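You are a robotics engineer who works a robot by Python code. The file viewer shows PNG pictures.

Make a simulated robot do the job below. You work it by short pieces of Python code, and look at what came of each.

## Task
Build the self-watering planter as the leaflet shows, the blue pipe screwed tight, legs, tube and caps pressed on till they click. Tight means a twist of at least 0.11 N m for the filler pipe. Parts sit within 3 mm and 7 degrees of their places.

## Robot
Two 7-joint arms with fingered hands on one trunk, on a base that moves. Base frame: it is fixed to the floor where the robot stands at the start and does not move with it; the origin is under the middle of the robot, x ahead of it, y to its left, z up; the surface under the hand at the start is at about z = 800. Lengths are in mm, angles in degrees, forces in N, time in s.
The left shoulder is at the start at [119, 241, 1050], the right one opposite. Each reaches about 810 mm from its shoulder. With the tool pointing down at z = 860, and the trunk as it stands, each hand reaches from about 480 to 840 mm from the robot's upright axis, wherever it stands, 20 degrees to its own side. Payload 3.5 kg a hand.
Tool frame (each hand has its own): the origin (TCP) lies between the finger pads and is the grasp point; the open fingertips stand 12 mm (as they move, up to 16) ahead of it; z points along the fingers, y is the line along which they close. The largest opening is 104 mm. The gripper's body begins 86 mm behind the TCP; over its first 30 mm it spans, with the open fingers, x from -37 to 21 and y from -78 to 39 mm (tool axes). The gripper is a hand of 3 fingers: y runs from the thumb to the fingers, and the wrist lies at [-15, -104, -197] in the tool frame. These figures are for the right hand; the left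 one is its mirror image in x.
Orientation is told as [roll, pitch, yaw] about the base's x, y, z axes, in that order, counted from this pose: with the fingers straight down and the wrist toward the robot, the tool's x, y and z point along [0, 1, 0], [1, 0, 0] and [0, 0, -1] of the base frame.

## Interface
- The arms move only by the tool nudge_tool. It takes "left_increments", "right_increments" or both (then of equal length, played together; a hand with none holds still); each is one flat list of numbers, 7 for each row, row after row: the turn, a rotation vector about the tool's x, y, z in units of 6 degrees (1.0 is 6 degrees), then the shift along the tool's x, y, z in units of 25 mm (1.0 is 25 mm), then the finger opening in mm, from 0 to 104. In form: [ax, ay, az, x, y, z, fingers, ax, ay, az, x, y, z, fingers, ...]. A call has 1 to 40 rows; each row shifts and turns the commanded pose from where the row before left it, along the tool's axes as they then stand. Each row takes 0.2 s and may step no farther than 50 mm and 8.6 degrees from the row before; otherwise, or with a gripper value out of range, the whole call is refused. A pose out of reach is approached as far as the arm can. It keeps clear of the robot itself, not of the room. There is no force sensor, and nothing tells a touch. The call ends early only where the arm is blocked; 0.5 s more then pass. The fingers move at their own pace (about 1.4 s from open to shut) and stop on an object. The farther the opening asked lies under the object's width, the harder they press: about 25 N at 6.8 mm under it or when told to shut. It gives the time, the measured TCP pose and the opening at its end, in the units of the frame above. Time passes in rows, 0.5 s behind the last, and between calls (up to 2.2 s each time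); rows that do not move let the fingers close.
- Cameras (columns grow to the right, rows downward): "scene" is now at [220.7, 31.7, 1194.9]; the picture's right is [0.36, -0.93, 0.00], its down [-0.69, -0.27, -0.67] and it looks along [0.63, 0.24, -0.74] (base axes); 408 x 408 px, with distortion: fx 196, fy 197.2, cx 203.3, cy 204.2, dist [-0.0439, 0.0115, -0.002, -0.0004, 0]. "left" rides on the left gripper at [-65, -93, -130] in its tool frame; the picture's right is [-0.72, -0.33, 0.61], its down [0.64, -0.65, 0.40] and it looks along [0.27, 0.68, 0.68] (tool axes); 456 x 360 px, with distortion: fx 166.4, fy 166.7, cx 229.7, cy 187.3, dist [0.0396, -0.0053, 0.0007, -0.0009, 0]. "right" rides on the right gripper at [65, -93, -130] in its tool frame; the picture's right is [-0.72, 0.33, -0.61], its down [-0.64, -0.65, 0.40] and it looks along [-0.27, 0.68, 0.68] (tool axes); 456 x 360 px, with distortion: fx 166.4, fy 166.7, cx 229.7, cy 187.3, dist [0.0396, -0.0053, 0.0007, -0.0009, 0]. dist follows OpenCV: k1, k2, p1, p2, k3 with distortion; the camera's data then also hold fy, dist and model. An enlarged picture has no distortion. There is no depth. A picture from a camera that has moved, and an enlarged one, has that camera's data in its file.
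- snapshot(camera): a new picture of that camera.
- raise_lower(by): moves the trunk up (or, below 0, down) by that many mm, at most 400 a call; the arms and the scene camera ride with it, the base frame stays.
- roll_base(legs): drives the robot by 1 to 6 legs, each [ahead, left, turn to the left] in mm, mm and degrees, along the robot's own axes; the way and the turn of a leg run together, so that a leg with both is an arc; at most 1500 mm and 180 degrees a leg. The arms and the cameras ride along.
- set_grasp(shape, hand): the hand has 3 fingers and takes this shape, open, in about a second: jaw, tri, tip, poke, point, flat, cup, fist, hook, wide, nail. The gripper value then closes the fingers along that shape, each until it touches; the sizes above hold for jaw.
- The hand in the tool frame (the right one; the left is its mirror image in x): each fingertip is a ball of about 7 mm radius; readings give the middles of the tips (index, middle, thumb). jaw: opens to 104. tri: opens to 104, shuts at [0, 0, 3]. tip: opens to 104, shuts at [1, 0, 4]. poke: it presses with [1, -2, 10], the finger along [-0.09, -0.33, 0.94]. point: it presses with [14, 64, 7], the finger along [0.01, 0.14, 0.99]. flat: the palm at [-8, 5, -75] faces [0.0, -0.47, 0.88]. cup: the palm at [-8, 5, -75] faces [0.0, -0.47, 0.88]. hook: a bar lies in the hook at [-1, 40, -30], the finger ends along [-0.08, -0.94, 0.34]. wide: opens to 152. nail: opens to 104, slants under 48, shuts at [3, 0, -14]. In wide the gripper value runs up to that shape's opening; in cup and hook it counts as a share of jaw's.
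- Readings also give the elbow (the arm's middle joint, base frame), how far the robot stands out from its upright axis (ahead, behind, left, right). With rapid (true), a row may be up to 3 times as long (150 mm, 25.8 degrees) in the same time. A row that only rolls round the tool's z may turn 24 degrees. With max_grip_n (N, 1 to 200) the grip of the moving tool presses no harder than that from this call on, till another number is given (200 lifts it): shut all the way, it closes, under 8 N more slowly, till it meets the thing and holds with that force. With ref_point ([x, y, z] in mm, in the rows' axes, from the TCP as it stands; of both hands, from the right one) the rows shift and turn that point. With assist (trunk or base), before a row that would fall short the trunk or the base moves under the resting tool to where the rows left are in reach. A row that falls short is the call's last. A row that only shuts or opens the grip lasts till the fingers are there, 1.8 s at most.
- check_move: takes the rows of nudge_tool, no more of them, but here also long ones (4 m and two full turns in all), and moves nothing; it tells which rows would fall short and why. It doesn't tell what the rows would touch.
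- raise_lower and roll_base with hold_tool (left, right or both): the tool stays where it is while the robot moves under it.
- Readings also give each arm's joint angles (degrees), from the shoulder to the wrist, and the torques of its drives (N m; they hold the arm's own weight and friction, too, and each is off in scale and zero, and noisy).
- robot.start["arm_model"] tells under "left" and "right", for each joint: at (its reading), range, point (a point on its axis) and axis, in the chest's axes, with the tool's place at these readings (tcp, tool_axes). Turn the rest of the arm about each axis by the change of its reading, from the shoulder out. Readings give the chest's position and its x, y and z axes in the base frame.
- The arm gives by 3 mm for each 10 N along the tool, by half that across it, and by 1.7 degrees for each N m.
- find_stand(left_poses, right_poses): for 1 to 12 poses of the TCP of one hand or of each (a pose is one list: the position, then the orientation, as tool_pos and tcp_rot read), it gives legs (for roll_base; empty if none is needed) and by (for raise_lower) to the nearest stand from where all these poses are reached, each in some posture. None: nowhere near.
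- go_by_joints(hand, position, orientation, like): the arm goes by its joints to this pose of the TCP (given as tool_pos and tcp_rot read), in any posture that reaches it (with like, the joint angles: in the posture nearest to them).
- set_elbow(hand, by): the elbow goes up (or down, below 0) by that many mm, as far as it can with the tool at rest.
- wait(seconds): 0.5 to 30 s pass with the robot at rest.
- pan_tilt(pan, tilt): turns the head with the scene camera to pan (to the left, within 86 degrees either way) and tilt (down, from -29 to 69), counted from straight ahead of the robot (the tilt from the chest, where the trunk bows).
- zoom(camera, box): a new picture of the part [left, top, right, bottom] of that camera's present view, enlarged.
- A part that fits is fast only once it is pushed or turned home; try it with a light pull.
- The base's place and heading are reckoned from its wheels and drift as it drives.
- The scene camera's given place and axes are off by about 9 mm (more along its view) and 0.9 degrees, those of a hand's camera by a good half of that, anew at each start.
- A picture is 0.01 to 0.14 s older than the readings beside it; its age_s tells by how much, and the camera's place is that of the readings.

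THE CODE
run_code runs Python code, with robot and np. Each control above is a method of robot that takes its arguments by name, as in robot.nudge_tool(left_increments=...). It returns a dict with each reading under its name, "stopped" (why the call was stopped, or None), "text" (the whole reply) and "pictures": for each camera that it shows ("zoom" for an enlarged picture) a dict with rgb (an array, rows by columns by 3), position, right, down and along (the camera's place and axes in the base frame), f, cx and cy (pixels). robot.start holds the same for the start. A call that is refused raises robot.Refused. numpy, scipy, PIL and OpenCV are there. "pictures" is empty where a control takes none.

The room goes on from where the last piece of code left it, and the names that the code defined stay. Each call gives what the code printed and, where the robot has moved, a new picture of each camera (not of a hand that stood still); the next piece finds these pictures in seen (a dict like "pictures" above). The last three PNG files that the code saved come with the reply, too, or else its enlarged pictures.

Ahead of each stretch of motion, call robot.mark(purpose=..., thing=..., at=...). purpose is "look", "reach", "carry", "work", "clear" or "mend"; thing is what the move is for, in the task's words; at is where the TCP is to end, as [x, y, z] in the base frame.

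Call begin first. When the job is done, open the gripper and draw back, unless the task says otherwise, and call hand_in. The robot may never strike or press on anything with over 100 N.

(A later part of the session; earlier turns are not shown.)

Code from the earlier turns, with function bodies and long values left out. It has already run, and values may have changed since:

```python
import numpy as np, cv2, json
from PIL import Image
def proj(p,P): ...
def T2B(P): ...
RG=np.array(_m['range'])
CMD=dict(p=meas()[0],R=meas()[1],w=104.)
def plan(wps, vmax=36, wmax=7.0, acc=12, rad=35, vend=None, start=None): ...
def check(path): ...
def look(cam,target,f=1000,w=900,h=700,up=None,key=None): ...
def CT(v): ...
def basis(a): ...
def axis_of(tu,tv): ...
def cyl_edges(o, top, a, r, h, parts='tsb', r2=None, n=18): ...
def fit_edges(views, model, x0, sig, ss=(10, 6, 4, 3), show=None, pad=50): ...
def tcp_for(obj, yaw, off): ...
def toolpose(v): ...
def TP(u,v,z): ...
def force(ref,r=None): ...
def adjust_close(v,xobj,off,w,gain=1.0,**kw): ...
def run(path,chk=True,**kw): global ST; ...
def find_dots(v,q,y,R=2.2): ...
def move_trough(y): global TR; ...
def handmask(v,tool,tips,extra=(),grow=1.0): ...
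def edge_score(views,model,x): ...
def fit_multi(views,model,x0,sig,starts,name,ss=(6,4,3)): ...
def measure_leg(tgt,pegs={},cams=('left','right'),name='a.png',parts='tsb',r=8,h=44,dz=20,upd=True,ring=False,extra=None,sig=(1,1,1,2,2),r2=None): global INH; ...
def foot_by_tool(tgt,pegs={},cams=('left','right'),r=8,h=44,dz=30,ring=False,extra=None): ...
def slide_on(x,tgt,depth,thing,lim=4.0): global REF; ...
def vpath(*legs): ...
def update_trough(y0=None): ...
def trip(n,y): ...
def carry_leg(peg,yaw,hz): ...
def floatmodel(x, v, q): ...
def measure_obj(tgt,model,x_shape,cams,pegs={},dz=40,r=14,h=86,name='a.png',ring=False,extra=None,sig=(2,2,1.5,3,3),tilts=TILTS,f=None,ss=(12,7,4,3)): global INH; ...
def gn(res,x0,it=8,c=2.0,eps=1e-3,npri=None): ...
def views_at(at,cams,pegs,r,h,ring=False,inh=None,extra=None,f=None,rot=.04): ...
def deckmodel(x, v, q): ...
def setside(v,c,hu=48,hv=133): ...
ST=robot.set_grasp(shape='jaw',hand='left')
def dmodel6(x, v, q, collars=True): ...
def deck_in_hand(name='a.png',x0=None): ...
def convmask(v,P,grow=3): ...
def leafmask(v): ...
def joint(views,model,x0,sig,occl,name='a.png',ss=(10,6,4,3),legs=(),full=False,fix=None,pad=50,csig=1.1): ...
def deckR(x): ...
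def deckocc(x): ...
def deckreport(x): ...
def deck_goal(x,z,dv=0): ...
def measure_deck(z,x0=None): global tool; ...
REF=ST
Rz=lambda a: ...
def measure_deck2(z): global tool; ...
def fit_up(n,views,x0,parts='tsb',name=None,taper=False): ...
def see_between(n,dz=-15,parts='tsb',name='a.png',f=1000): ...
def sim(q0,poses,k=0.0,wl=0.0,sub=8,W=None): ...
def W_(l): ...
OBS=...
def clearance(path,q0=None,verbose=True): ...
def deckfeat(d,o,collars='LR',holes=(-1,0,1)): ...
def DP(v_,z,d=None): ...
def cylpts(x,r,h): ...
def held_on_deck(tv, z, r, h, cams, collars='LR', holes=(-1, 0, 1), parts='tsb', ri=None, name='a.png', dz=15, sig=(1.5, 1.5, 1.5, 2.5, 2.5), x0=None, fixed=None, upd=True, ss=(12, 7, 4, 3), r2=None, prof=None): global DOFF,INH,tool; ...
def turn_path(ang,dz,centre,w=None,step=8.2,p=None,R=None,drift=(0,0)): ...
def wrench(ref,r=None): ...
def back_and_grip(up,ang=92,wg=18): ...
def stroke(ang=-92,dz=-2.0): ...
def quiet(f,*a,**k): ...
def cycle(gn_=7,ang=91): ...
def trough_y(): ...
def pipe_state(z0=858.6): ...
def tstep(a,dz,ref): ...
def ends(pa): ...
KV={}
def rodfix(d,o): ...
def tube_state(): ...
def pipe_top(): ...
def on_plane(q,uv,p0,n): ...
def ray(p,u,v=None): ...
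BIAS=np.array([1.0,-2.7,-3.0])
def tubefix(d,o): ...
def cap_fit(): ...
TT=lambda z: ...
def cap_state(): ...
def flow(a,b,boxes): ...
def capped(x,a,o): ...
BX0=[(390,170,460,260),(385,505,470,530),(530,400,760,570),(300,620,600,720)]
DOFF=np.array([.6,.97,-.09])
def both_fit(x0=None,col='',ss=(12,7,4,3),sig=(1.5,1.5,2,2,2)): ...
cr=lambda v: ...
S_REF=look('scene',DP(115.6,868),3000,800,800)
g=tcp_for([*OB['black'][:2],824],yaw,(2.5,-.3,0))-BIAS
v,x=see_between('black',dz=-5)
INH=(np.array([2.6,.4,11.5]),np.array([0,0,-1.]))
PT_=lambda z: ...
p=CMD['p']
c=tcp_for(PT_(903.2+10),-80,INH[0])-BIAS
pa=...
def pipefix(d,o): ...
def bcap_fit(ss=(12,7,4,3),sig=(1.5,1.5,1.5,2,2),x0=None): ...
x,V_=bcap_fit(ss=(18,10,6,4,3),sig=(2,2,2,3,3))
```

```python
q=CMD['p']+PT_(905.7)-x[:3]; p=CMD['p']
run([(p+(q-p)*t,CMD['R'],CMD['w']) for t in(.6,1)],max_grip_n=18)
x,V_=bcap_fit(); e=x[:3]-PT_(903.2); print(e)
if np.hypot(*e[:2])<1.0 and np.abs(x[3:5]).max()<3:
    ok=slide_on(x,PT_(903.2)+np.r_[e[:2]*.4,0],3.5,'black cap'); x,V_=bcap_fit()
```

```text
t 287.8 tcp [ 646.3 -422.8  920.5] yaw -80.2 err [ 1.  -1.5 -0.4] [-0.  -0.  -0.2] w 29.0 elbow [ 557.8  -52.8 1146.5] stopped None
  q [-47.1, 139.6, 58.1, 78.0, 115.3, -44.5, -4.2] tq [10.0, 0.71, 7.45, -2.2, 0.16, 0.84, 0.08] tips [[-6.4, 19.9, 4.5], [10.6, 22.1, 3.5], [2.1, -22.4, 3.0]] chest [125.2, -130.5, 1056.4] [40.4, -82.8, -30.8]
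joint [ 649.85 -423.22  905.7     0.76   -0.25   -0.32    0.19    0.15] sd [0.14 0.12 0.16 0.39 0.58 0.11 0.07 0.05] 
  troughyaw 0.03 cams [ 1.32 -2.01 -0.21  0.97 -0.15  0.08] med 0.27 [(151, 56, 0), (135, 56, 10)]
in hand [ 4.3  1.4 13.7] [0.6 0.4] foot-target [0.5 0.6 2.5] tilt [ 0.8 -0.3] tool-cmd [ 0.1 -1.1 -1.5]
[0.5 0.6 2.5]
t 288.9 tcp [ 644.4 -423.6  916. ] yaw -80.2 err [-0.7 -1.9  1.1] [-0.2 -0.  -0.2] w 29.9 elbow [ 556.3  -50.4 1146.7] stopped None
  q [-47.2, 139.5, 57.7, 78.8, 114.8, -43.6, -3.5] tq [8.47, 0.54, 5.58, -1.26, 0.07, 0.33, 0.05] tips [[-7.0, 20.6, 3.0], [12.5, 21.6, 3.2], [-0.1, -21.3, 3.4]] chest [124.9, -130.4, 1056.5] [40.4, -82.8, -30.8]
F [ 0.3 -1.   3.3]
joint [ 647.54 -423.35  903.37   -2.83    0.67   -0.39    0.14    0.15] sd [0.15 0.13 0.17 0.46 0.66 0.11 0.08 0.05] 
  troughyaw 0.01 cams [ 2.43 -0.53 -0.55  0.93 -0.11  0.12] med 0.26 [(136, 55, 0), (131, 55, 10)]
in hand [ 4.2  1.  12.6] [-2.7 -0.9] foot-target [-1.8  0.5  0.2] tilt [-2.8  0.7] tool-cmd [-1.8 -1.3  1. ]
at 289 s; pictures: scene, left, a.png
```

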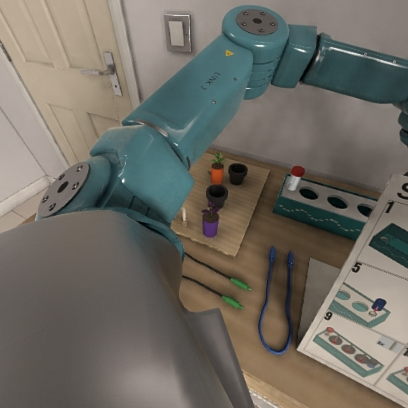

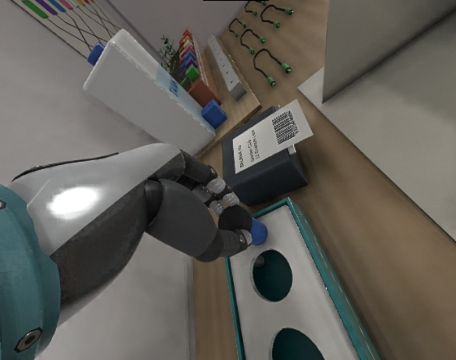

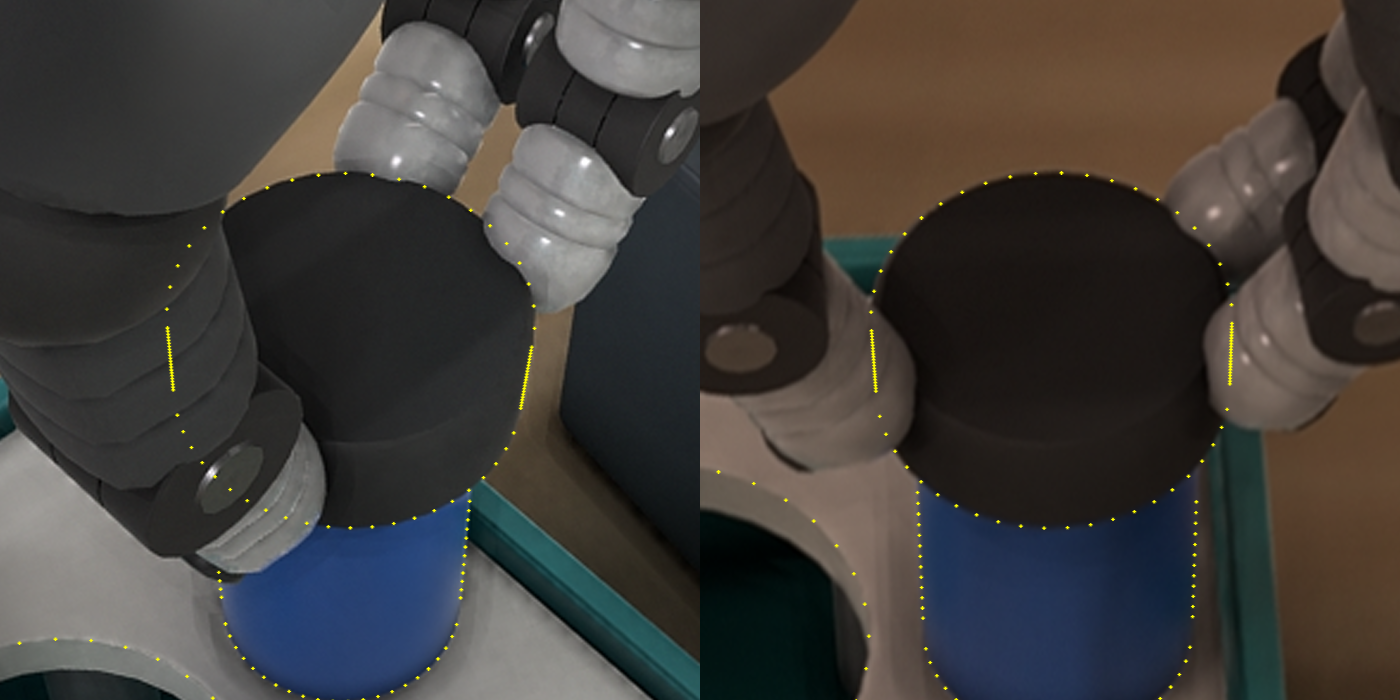

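```python
p,R,w=CMD['p'],CMD['R'],CMD['w']; e=x[:3]-PT_(903.2); d=np.r_[-e[:2],0]
quiet(run,[(p+d*.4+[0,0,2.3],R,w),(p+d+[0,0,2.3],R,w),(p+d+[0,0,1.],R,w),(p+d-[0,0,.5],R,w)]); print(force(REF))
INH=(INH[0]+[0,0,.8],np.array([0,0,-1.])); x,V_=bcap_fit()
```

```text
[-0.1  0.1  0.1]
joint [ 650.41 -423.63  899.76   -0.21    0.44   -0.06    0.32    0.25] sd [0.15 0.13 0.17 0.43 0.63 0.11 0.08 0.05] 
  troughyaw 0.02 cams [ 1.01  0.11 -0.42  1.03 -0.12  0.05] med 0.21 [(137, 49, 0), (128, 54, 10)]
in hand [ 3.7  1.  13.4] [-0.3 -0.4] foot-target [ 0.6  0.1 -3.4] tilt [-0.2  0.4] tool-cmd [-0.2 -1.  -1.3]
at 290 s; pictures: scene, left, a.png
```

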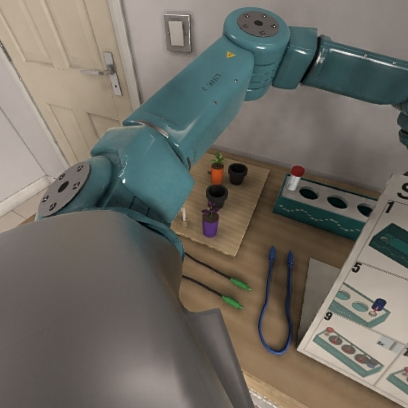

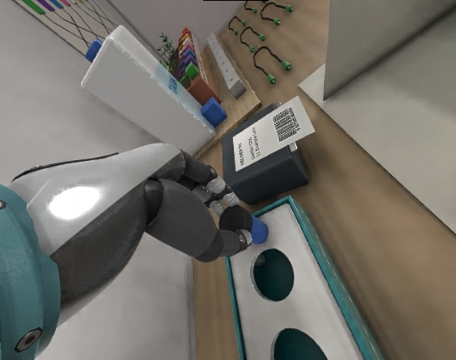

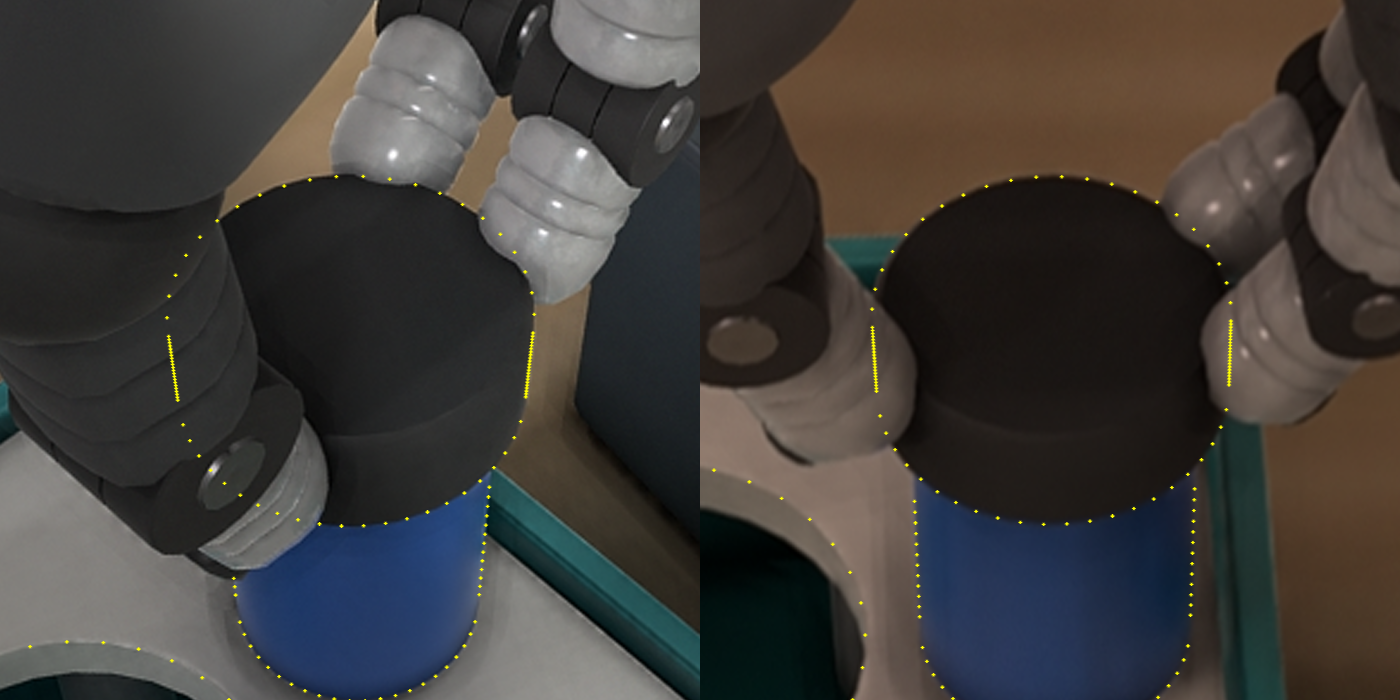

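```python
def bcap_state(z0=895.3):
    x,V_=quiet(bcap_fit,x0=np.r_[PT_(z0),0,0]); S=look('scene',DP(115.6,868),3000,800,800)
    print('  foot z %.2f'%x[2],'off',(x[:3]-PT_(0))[:2],'tilt',x[3:5],'in hand',INH[0],'deck',DOFF,'F',force(REF),'far end',flow(S_REF,S,BX0)); return x
robot.mark(purpose='work',thing='black cap',at=list(T2B(CMD['p']-[0,0,4.5])))
p,R,w=CMD['p'],CMD['R'],CMD['w']
quiet(run,[(p+[0,0,-z],R,w) for z in(3,6,8.5,11)]); x=bcap_state()
```

```text
foot z 895.54 off [ 0.2 -0.9] tilt [-0.7 -0.5] in hand [ 4.   0.6 11.4] deck [ 0.5 -0.  -0. ] F [ 0.4 -1.3  7.8] far end [(3, -11, 0.94), (1, -13, 1.0), (-1, -11, 0.97), (1, -2, 0.98)]
at 291 s; pictures: scene, left, a.png
```

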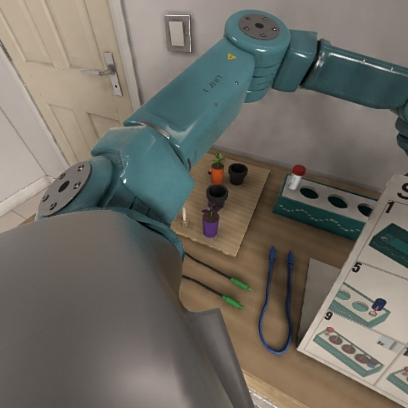

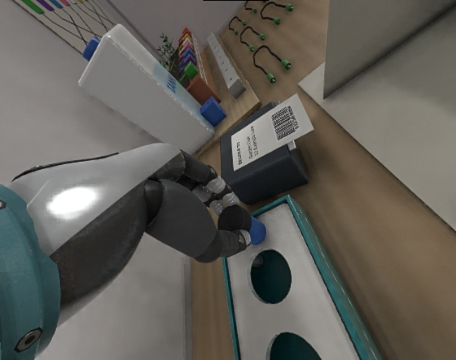

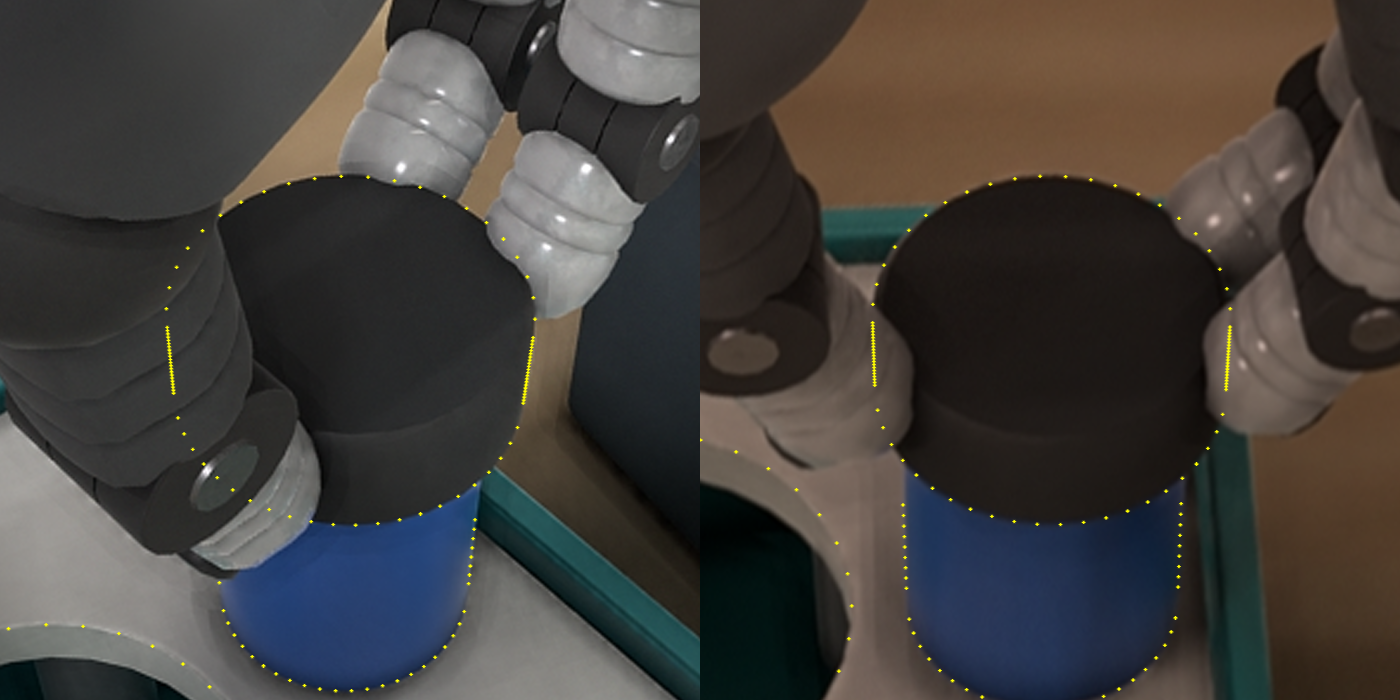

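```python
p,R,w=CMD['p'],CMD['R'],CMD['w']
quiet(run,[(p+[0,1.2,-1],R,w),(p+[0,1.6,-3],R,w),(p+[0,1.8,-5],R,w)]); x=bcap_state()
```

```text
foot z 894.73 off [ 0.1 -0.5] tilt [-0.  -0.3] in hand [ 4.1  0.8 10.7] deck [ 0.8 -0.  -0.2] F [-0.6 -4.  11.2] far end [(2, -6, 0.95), (2, -9, 1.0), (-1, -7, 0.98), (1, 3, 0.98)]
at 292 s; pictures: scene, a.png
```

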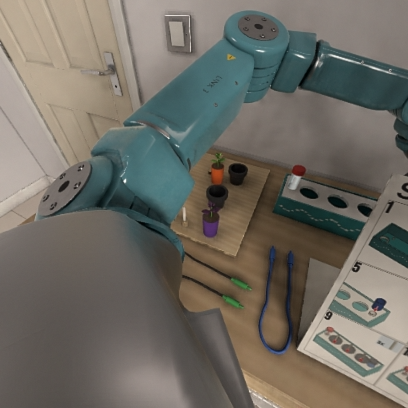

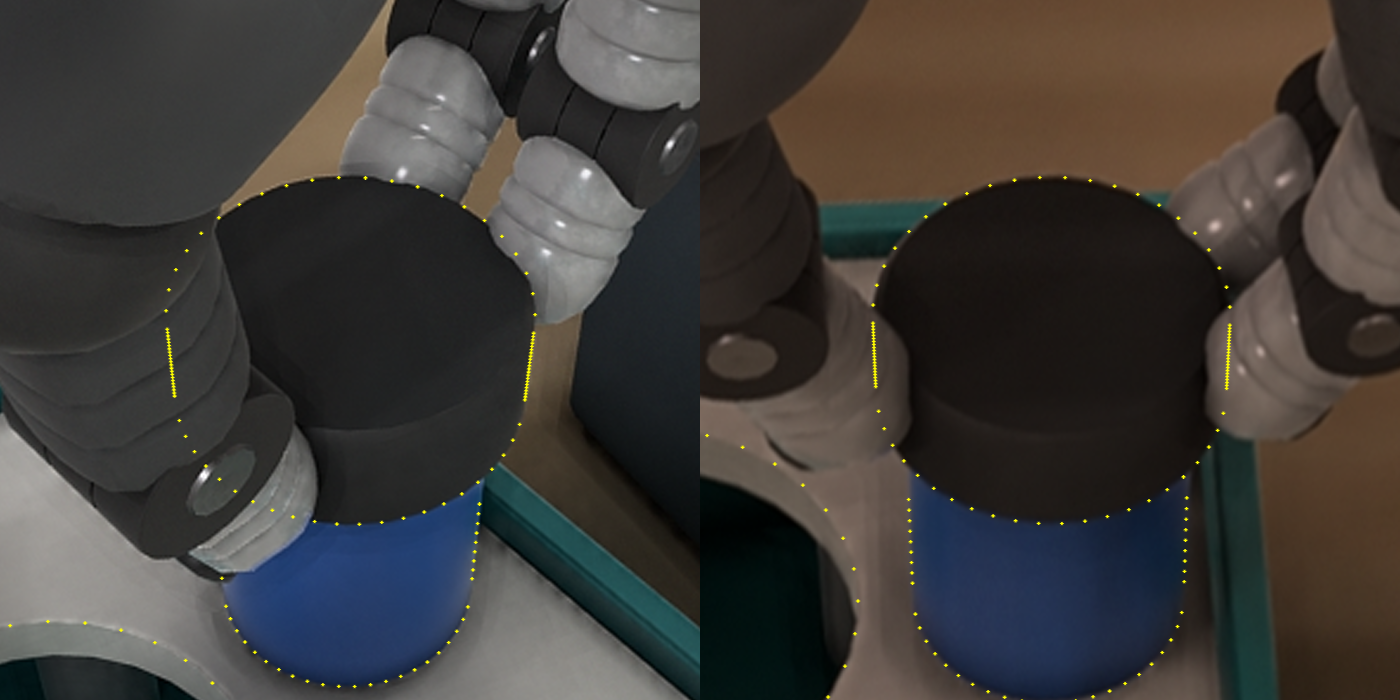

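```python
p,R,w=CMD['p'],CMD['R'],CMD['w']
quiet(run,[(p+[0,.3,-2.2],R,w)]*2+[(p+np.array([0,.3,-2.2])+np.array([0,-2.3,12.5])*t,R,w) for t in(.25,.5,.75,1)]); x=bcap_state()
R_a=look('right',DP(-100,870),2500,900,900)
```

```text
foot z 894.82 off [ 0.3 -0.1] tilt [-0.3 -0. ] in hand [ 4.   1.  12.4] deck [0.3 0.1 0.1] F [ 0.7 -1.7  1. ] far end [(0, 5, 0.95), (0, 2, 0.99), (-2, 0, 0.99), (2, 1, 0.99)]
at 294 s; pictures: scene, a.png
```

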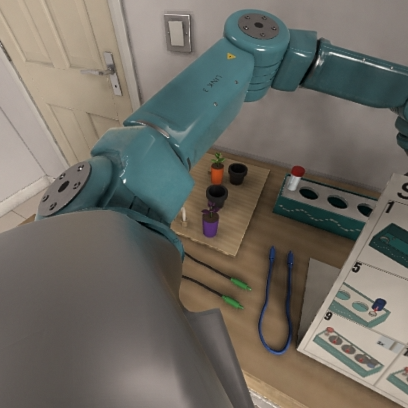

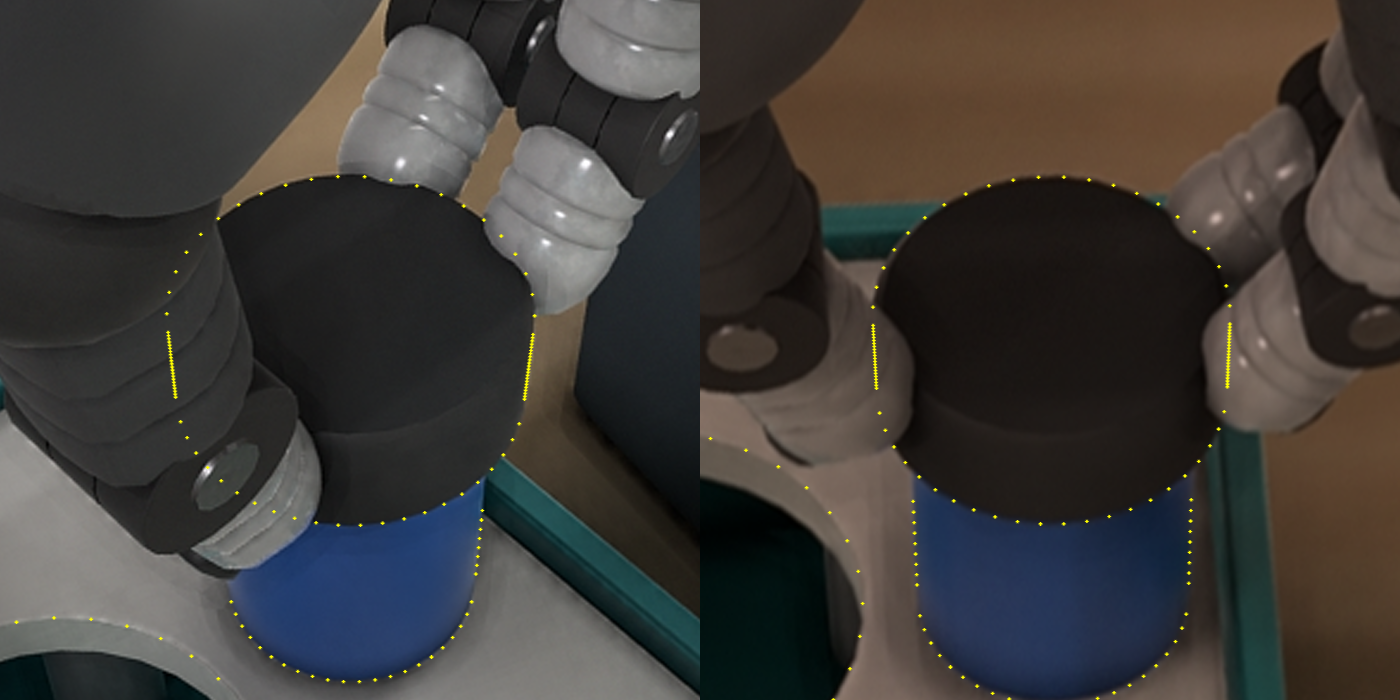

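```python
p,R,w=CMD['p'],CMD['R'],CMD['w']
quiet(run,[(p+np.array([0,-.5,3.4])*t,R,w) for t in(.5,1)]); print(force(REF))
R_b=look('right',DP(-100,870),2500,900,900)
Image.fromarray(np.hstack([R_a['rgb'],R_b['rgb']])).save('b.png')
q=CT(R_a)
def box(P,s=35): u=proj(q,P); return tuple(int(a) for a in(u[0]-s,u[1]-s,u[0]+s,u[1]+s))
BR_=[box(PT_(906.5)+[17,0,0]),box(PT_(858.5)-[15,0,0]),box(DP(-70,858.3)+[-18,-18,0]),box(TP(-52,-137,862))]
print(BR_,flow(R_a,R_b,BR_))
```

```text
[-0.1 -0.5 -1.7]
[(490, 255, 560, 325), (491, 534, 561, 604), (353, 545, 423, 615), (604, 688, 674, 758)] [(-2, -9, 1.0), (0, -6, 1.0), (-1, -6, 1.0), (0, -8, 0.84)]
at 295 s; pictures: scene, b.png
```

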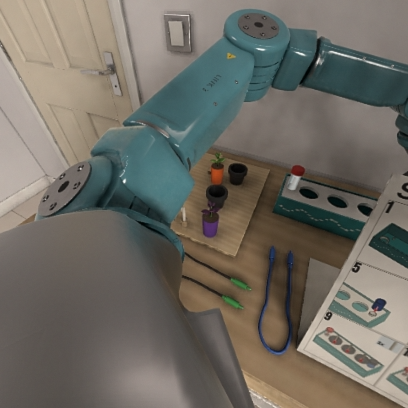

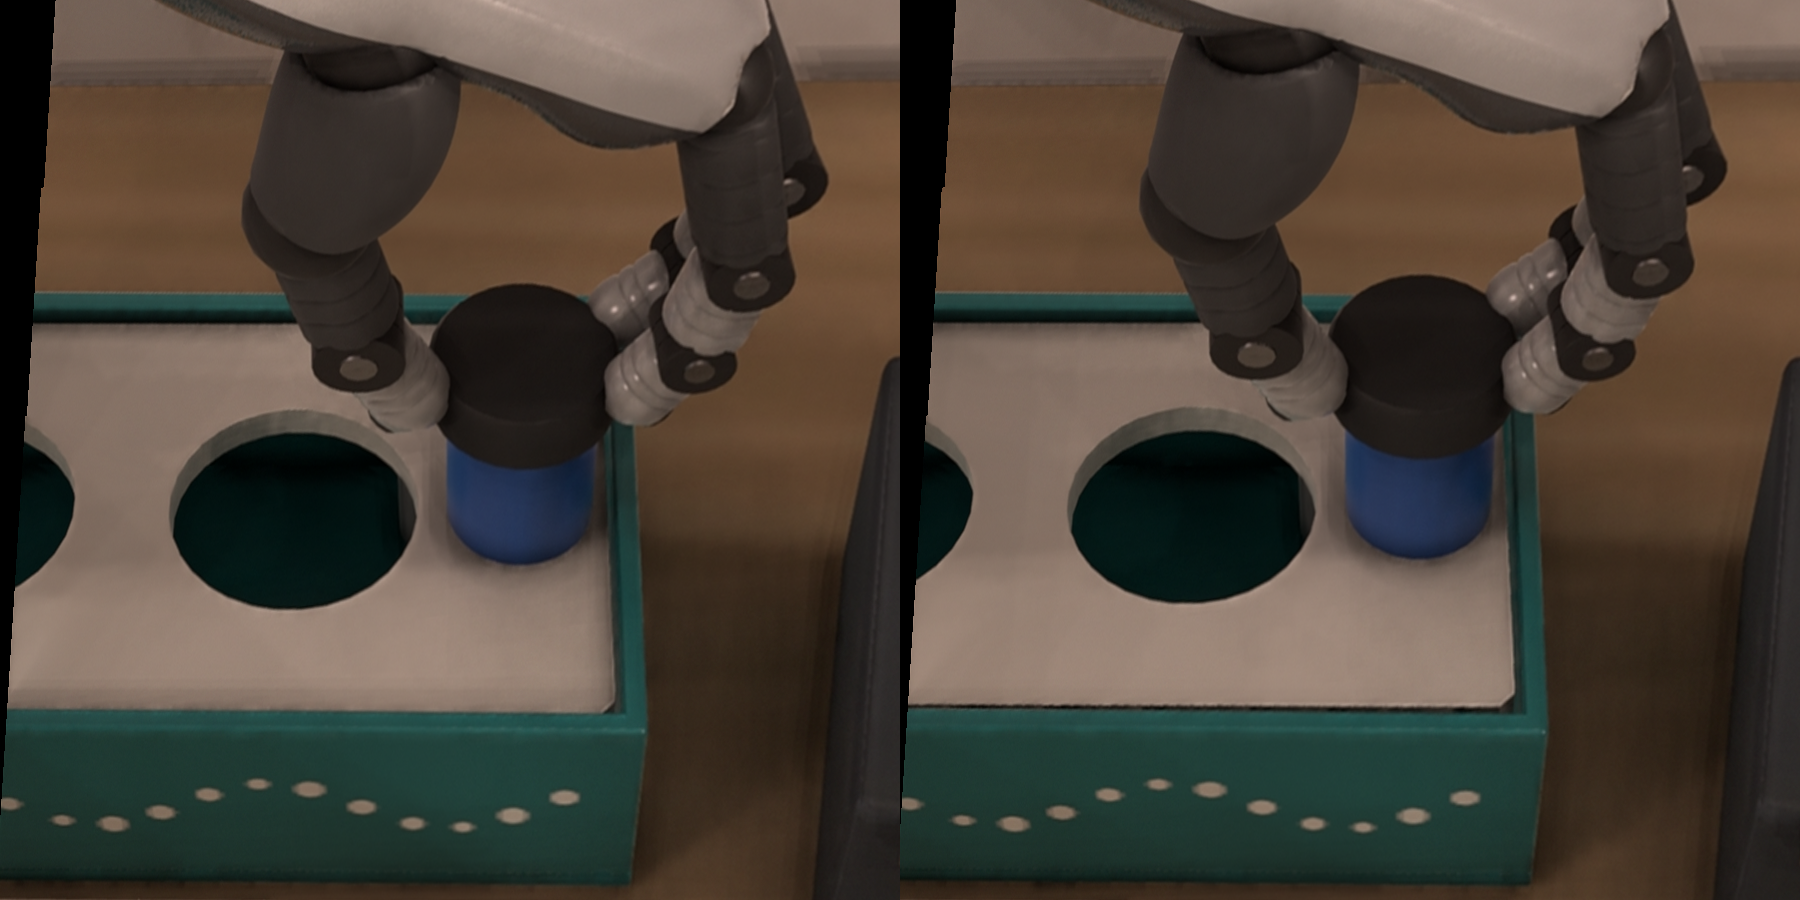

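```python
robot.mark(purpose='clear',thing='black cap',at=list(T2B(CMD['p']+[0,0,30])))
p,R=CMD['p']+[0,.3,-3.0],CMD['R']; quiet(run,[(p,R,CMD['w']),(p,R,CMD['w']),(p,R,56)])
x=bcap_state(); OBS['pipe']=(x[0],x[1],18,907)
```

```text
foot z 894.95 off [0.1 0. ] tilt [-0.2  0. ] in hand [ 3.5  0.7 12.2] deck [0.3 0.2 0.2] F [ 0.6 -0.8 -0.7] far end [(0, 5, 0.95), (0, 2, 0.99), (-1, 0, 0.99), (3, 1, 0.99)]
at 296 s; pictures: scene, left, a.png
```

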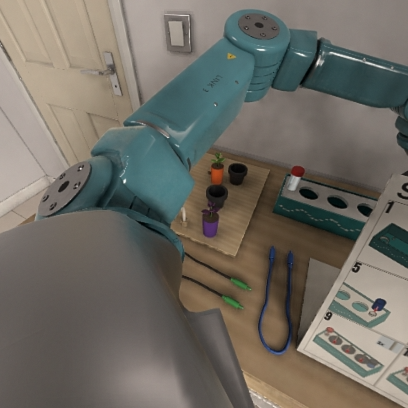

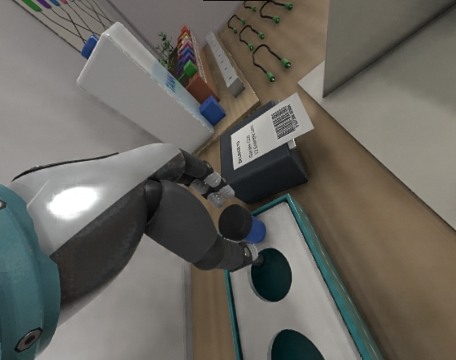

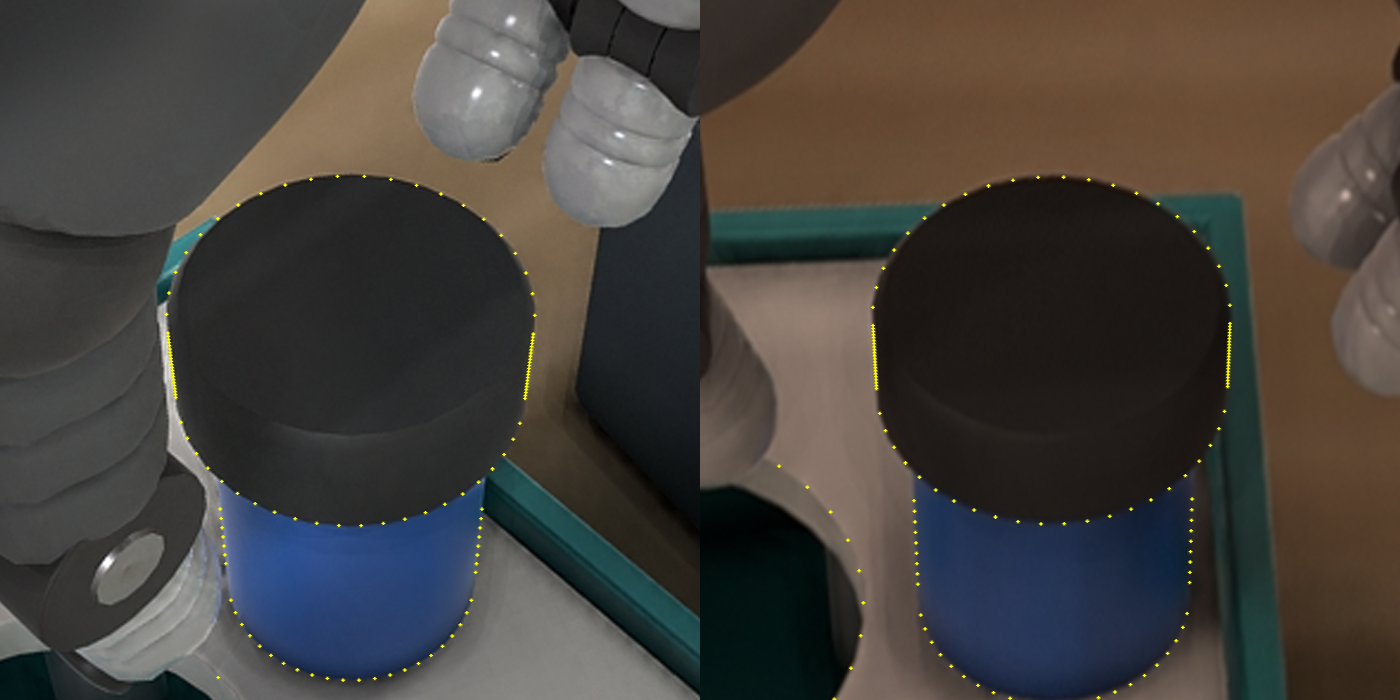

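```python
def pot_edges(o,top,a,S,parts='full'):
    R_,hb,ri,r1,r2,h=S; e1,e2=basis(a); t=np.linspace(0,6.283,30,endpoint=False)[:,None]
    E=[cyl_edges(o,top,a,R_,hb,'tsb',n=16),(top+ri*(np.cos(t)*e1+np.sin(t)*e2),-np.sin(t)*e1+np.cos(t)*e2)]
    P,Tn=cyl_edges(o,top-a*hb,a,r1,h-hb,'sb',r2,n=16)
    # hidden by the band?
    d=o-P; s=((top-a*hb-P)@a)/(d@a); X=P+d*s[:,None]; vis=np.linalg.norm(X-(top-a*hb),axis=1)>R_+1.5
    return E,(P,Tn),vis
def potmodel(key):
    def m(x,v,q):
        E,B,vis=pot_edges(q['position'],x[:3],np.array([0,0,1.]),x[3:9])
        vis=v.setdefault('vis'+key,vis); E.append((B[0][vis],B[1][vis])); return np.vstack([e[0] for e in E]),np.vstack([e[1] for e in E])
    return m
ks=look('scene',[620,-20,840],2400,1100,900); ks['mask']=None
PS=np.array([29,14,22,23.5,19.5,46.])
xb=fit_edges([ks,KV['potB_l2'],KV['potB_l']],potmodel('B'),np.r_[679,-36.5,855,PS],[3,3,2,1,2,1,1,1.5,2],ss=(14,10,6,4,3),show='a.png')
xc=fit_edges([ks,KV['potC_l']],potmodel('C'),np.r_[557,-19,xb[2],xb[3:]],[3,3,1,.3,.5,.3,.3,.5,.5],ss=(14,10,6,4,3),show='b.png')
S=look('scene',DP(115.6,868),3000,800,800); Image.fromarray(np.hstack([S_REF['rgb'],S['rgb']])).save('c.png')
```

```text
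fit [679.16 -36.19 856.74  28.97  11.99  22.08  23.85  21.5   46.57] sd [0.03 0.03 0.06 0.03 0.12 0.05 0.31 0.11 0.19] n 233 med 0.37
fit [558.94 -17.49 855.87  29.5   11.62  22.38  23.97  21.73  46.32] sd [0.06 0.03 0.09 0.03 0.15 0.05 0.27 0.11 0.24] n 179 med 0.72
at 296 s; pictures: a.png, b.png, c.png
```

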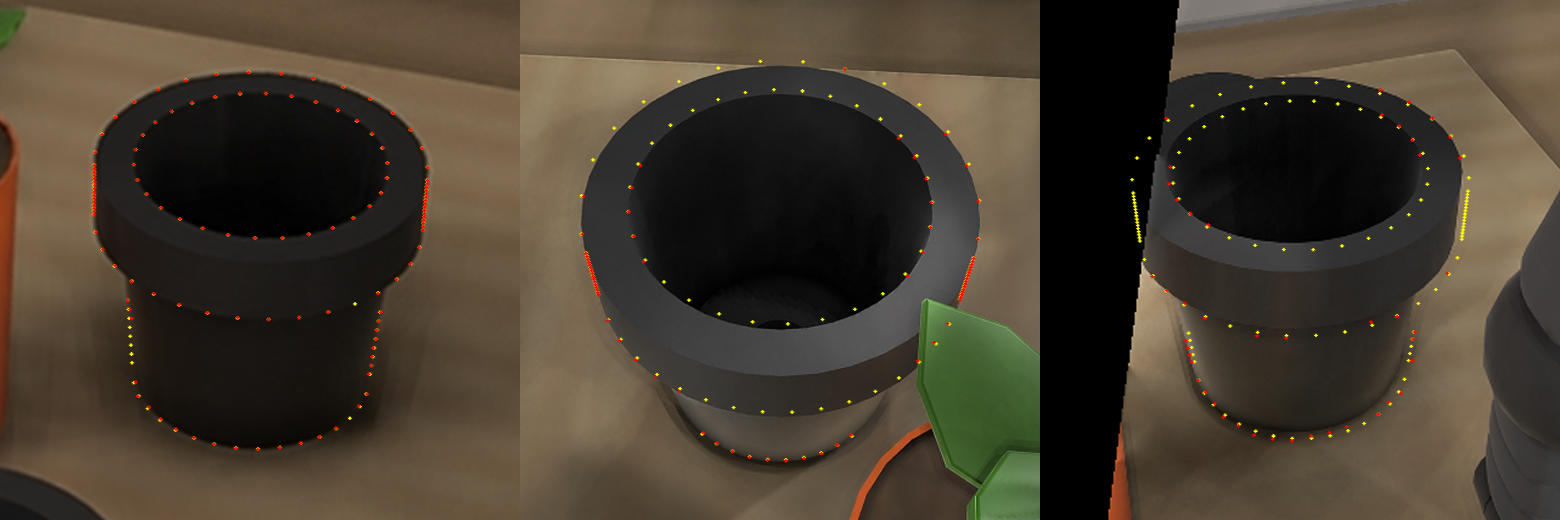

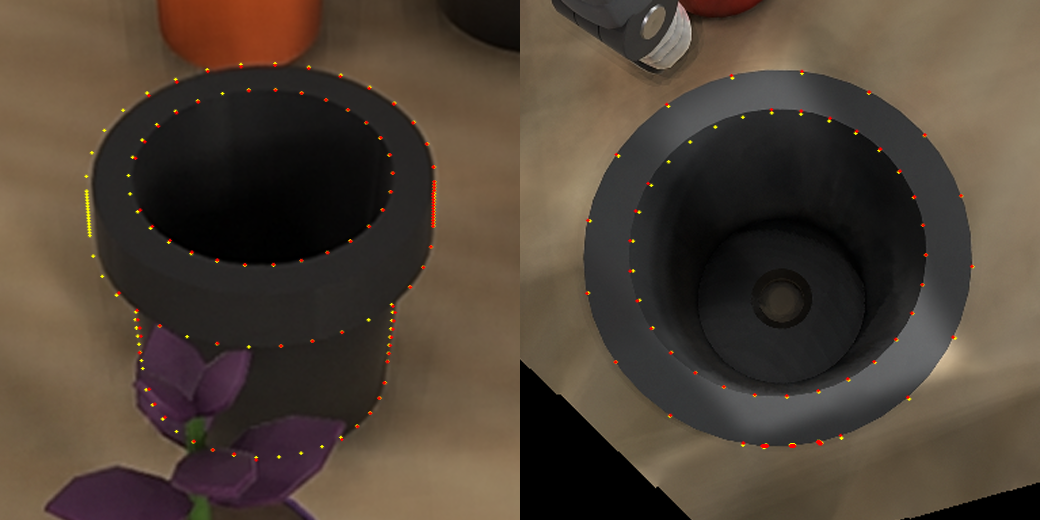

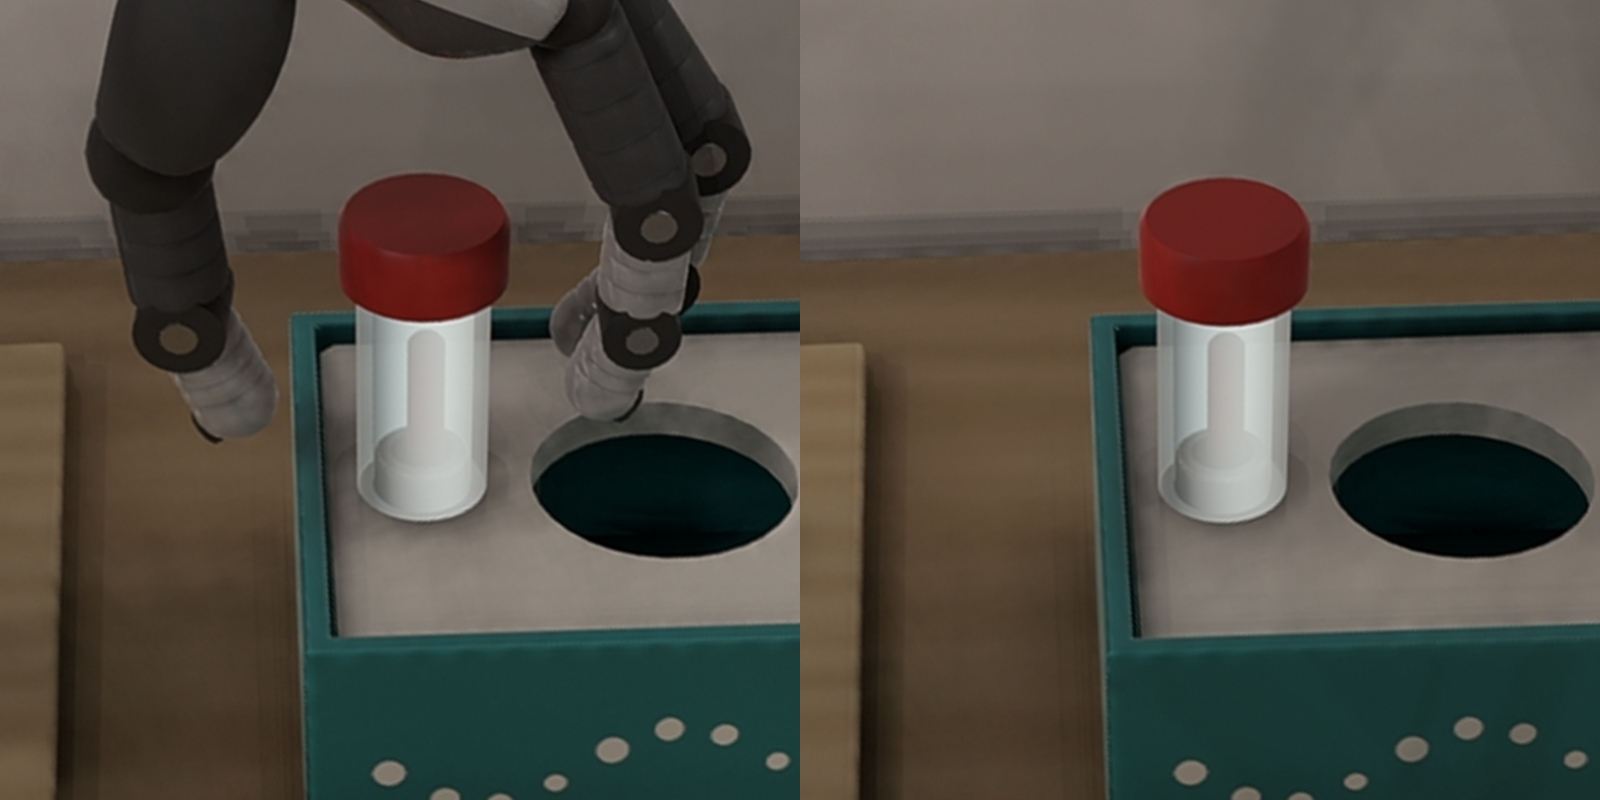

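```python
def tube_model(x,v,q):
    o=q['position']; d=np.r_[x[0],x[1],0]; ft=DP(115.6,858.7,d)+[x[2],x[3],0]; a=axis_of(x[4],x[5])
    E=[cyl_edges(o,ft+a*46,a,12.2,46,'sb',n=24),cyl_edges(o,ft+a*(58.1+x[6]),a,15.3,11.8,'tsb',n=18),deckfeat(d,o,'',(1,))]
    return np.vstack([e[0] for e in E]),np.vstack([e[1] for e in E])
for vv,nm in((S_REF,'a.png'),(S,'b.png')):
    vv['mask']=None; fit_edges([vv],tube_model,np.zeros(7),[3,3,1,1,2,2,.01],ss=(10,6,4,3),show=nm); print(CT(vv)['position'])
S5=look('scene',DP(115.6,885),6000,800,1000); Image.fromarray(S5['rgb']).save('c.png')
```

```text
fit [-0.22 -0.07  0.36  0.38 -0.49 -0.04  0.  ] sd [0.08 0.08 0.13 0.09 0.13 0.06 0.01] n 175 med 0.31
[ 199.6 -147.8 1192.9]
fit [-0.11 -0.09  0.02  0.28 -0.46 -0.03  0.  ] sd [0.08 0.07 0.13 0.08 0.13 0.06 0.01] n 176 med 0.34
[ 197.7 -146.  1198. ]
at 296 s; pictures: a.png, b.png, c.png
```

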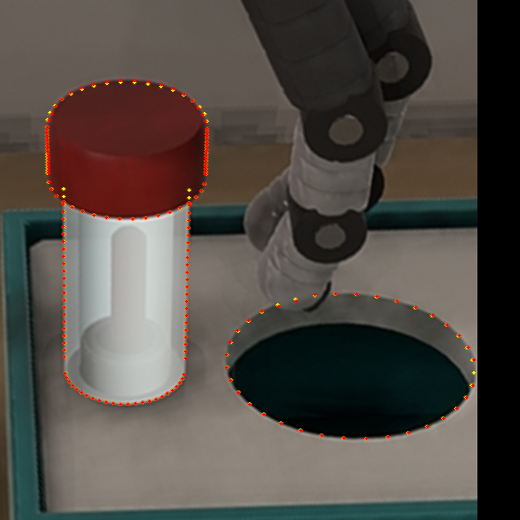

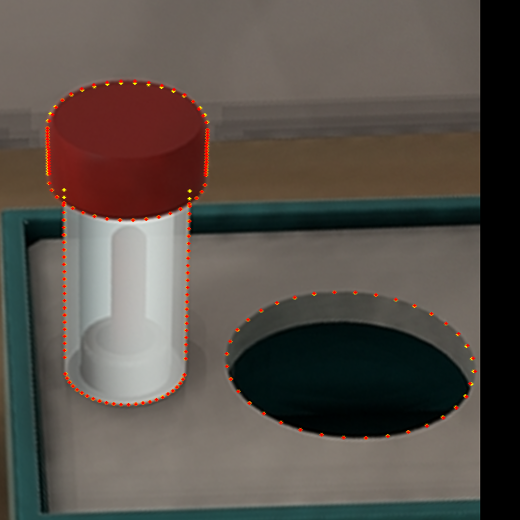

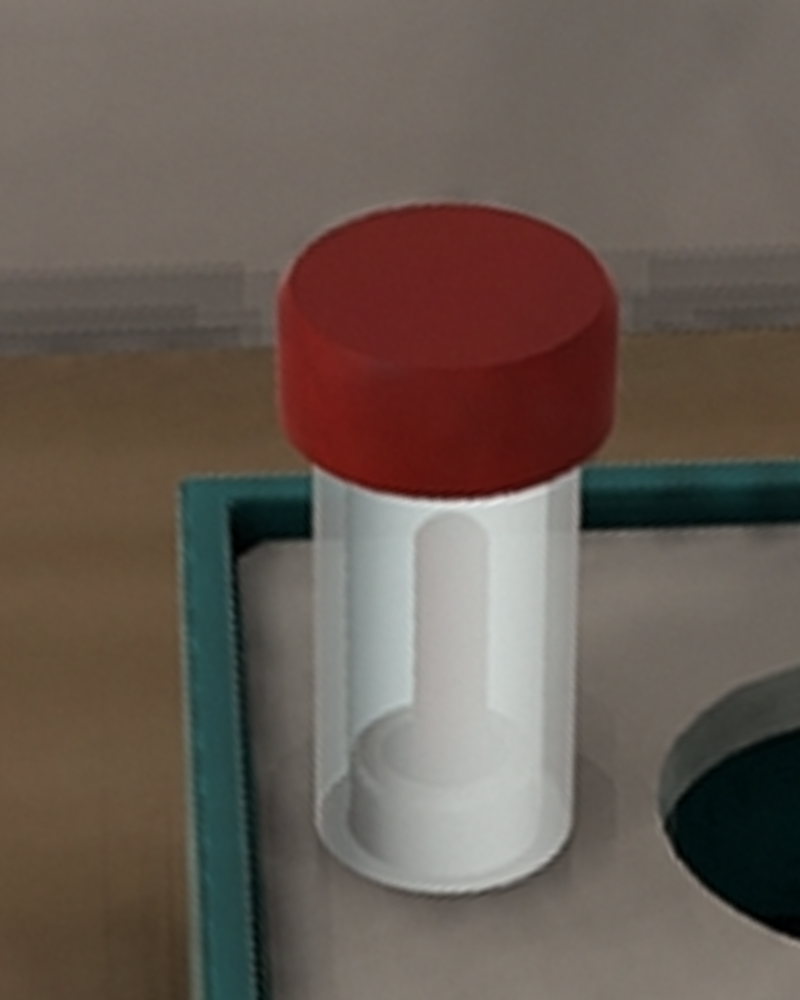

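```python
PS=np.array([29.0,12.0,22.1,23.9,21.5,46.6])
POT={'B':np.array([679.2,-36.2,855.6]),'C':np.array([558.3,-18.,855.6]),'A':np.array([537,165,855.6])}
def potpick(n,yaw,start=None,w=76):
    return tcp_for(POT[n]+[0,0,3],yaw,(2.5,0,0))-BIAS
p=CMD['p']
for yB,yR in((-10,-25),(0,-25),(-15,-30),(-20,-28)):
    g=potpick('B',yB)
    pa=plan([(p+[0,0,32],None,None),((700,-300,945),-50,76),((712,-170,945),-28,None),(g+[4,-12,80],yB,None),(g,None,None)],rad=[12,60,60,40],vend=8)
    c=tcp_for(DP(-70+4.5,908),yR,(2.5,0,0))-BIAS
    pb=plan([(g+[4,-6,65],None,None),((722,-190,930),-20,None),(c+[25,45,18],yR,None),(c,None,None)],start=ends(pa),rad=[30,60,30],vend=7)
    print(yB,yR,len(pa),len(pb),check(pa)[:70].replace('\n',' '),'|',check(pa+pb)[:200].replace('\n',' ') if len(pa+pb)<=40 else '')
    cl,o=clearance(pa); clearance(pb,q0=list(o[-1][0]))
print(RG)
```

```text
-10 -25 18 15 every row is in reach left fingertips at the last pose, as now bent (b | every row is in reach left fingertips at the last pose, as now bent (base frame): [[763.0, -191.0, 906.0], [766.0, -174.0, 906.0], [694.0, -174.0, 907.0]]
clear [(('elbow', 'potA'), 42), (('upper', 'potA'), 49), (('upper', 'w1'), 53)] min elbow z 935 max joint step 10 end q [-14.  63.  51. 129.  51. -93.  47.]
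clear [(('elbow', 'potA'), 47), (('upper', 'potA'), 54), (('cam', 'leaf'), 56)] min elbow z 942 max joint step 8 end q [-39. 139.  53.  98.  76. -64.  82.]
0 -25 18 15 every row is in reach left fingertips at the last pose, as now bent (b | every row is in reach left fingertips at the last pose, as now bent (base frame): [[763.0, -190.0, 906.0], [766.0, -174.0, 906.0], [694.0, -173.0, 907.0]]
clear [(('elbow', 'potA'), 49), (('upper', 'potA'), 56), (('upper', 'w1'), 60)] min elbow z 951 max joint step 10 end q [-15.  67.  48. 129.  48. -97.  60.]
clear [(('elbow', 'potA'), 54), (('cam', 'leaf'), 56), (('wrist', 'leaf'), 58)] min elbow z 957 max joint step 7 end q [-39. 139.  53.  98.  76. -65.  82.]
-15 -30 18 15 every row is in reach left fingertips at the last pose, as now bent (b | every row is in reach left fingertips at the last pose, as now bent (base frame): [[762.0, -193.0, 906.0], [766.0, -177.0, 906.0], [695.0, -170.0, 907.0]]
clear [(('elbow', 'potA'), 39), (('upper', 'potA'), 46), (('elbow', 'w1'), 50)] min elbow z 929 max joint step 9 end q [-14.  61.  52. 128.  54. -92.  40.]
clear [(('elbow', 'potA'), 45), (('upper', 'potA'), 52), (('cam', 'leaf'), 53)] min elbow z 935 max joint step 9 end q [-38. 138.  52.  99.  77. -61.  76.]
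-20 -28 18 15 every row is in reach left fingertips at the last pose, as now bent (b | every row is in reach left fingertips at the last pose, as now bent (base frame): [[762.0, -192.0, 906.0], [766.0, -175.0, 906.0], [694.0, -171.0, 907.0]]
clear [(('elbow', 'potA'), 37), (('upper', 'potA'), 44), (('elbow', 'w1'), 47)] min elbow z 924 max joint step 9 end q [-13.  60.  53. 127.  56. -90.  34.]
clear [(('elbow', 'potA'), 43), (('upper', 'potA'), 50), (('upper', 'w1'), 52)] min elbow z 930 max joint step 9 end q [-38. 139.  52.  99.  77. -62.  79.]
[[ -66.  170.]
 [ -23.  147.]
 [-147.  147.]
 [   2.  144.]
 [-164.  164.]
 [-115.  115.]
 [-172.  172.]]
at 296 s; pictures: scene
```

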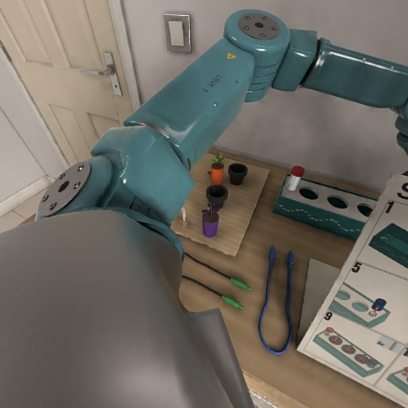

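```python
g=potpick('B',-10); p=CMD['p']
pa=plan([(p+[0,0,32],None,None),((700,-300,948),-50,74),((712,-170,948),-28,None),(g+[4,-12,80],-10,None),(g,None,None)],rad=[12,60,60,40],vend=8)
robot.mark(purpose='reach',thing='black pot',at=list(T2B(g)))
run(pa)
def see_pot(top,name='a.png',cams=('left','scene')):
    V_=[look(c,top+[0,0,-15],{'left':700,'scene':2200,'right':2200}[c],800,800) for c in cams]; tl=toolpose(V_[0])
    for v in V_: v['mask']=handmask(v,tl,ST['left_fingertips'],grow=1.1)
    m0=potmodel('x'); m=lambda x,v,q: m0(np.r_[x[:3],PS],v,q)
    x=fit_edges(V_[:1],m,top,[2,2,.7],show=name,pad=80,ss=(14,8,4,3)); print('in tool',tl[1].T@(x-tl[0])); return V_[0],x
v,x=see_pot(POT['B'],cams=('left',))
```

```text
t 300.3 tcp [680.8 -38.  855.9] yaw -10.1 err [ 3.1 -2.  -5.7] [-0.2  0.2 -0.1] w 72.0 elbow [444.7 196.8 913.7] stopped None
  q [-6.3, 59.2, 45.1, 127.8, 48.0, -96.2, 43.6] tq [2.47, 7.72, 6.08, 1.07, -0.47, 0.61, 0.11] tips [[-5.5, 43.4, 4.2], [11.1, 44.0, 4.1], [0.4, -44.3, 3.1]] chest [126.3, -129.3, 1053.5] [40.4, -82.8, -30.8]
fit [680.18 -34.81 856.63] sd [0.17 0.06 0.23] n 79 med 0.23
in tool [ 2.1 -0.3  0.2]
at 300 s; pictures: scene, left, a.png
```

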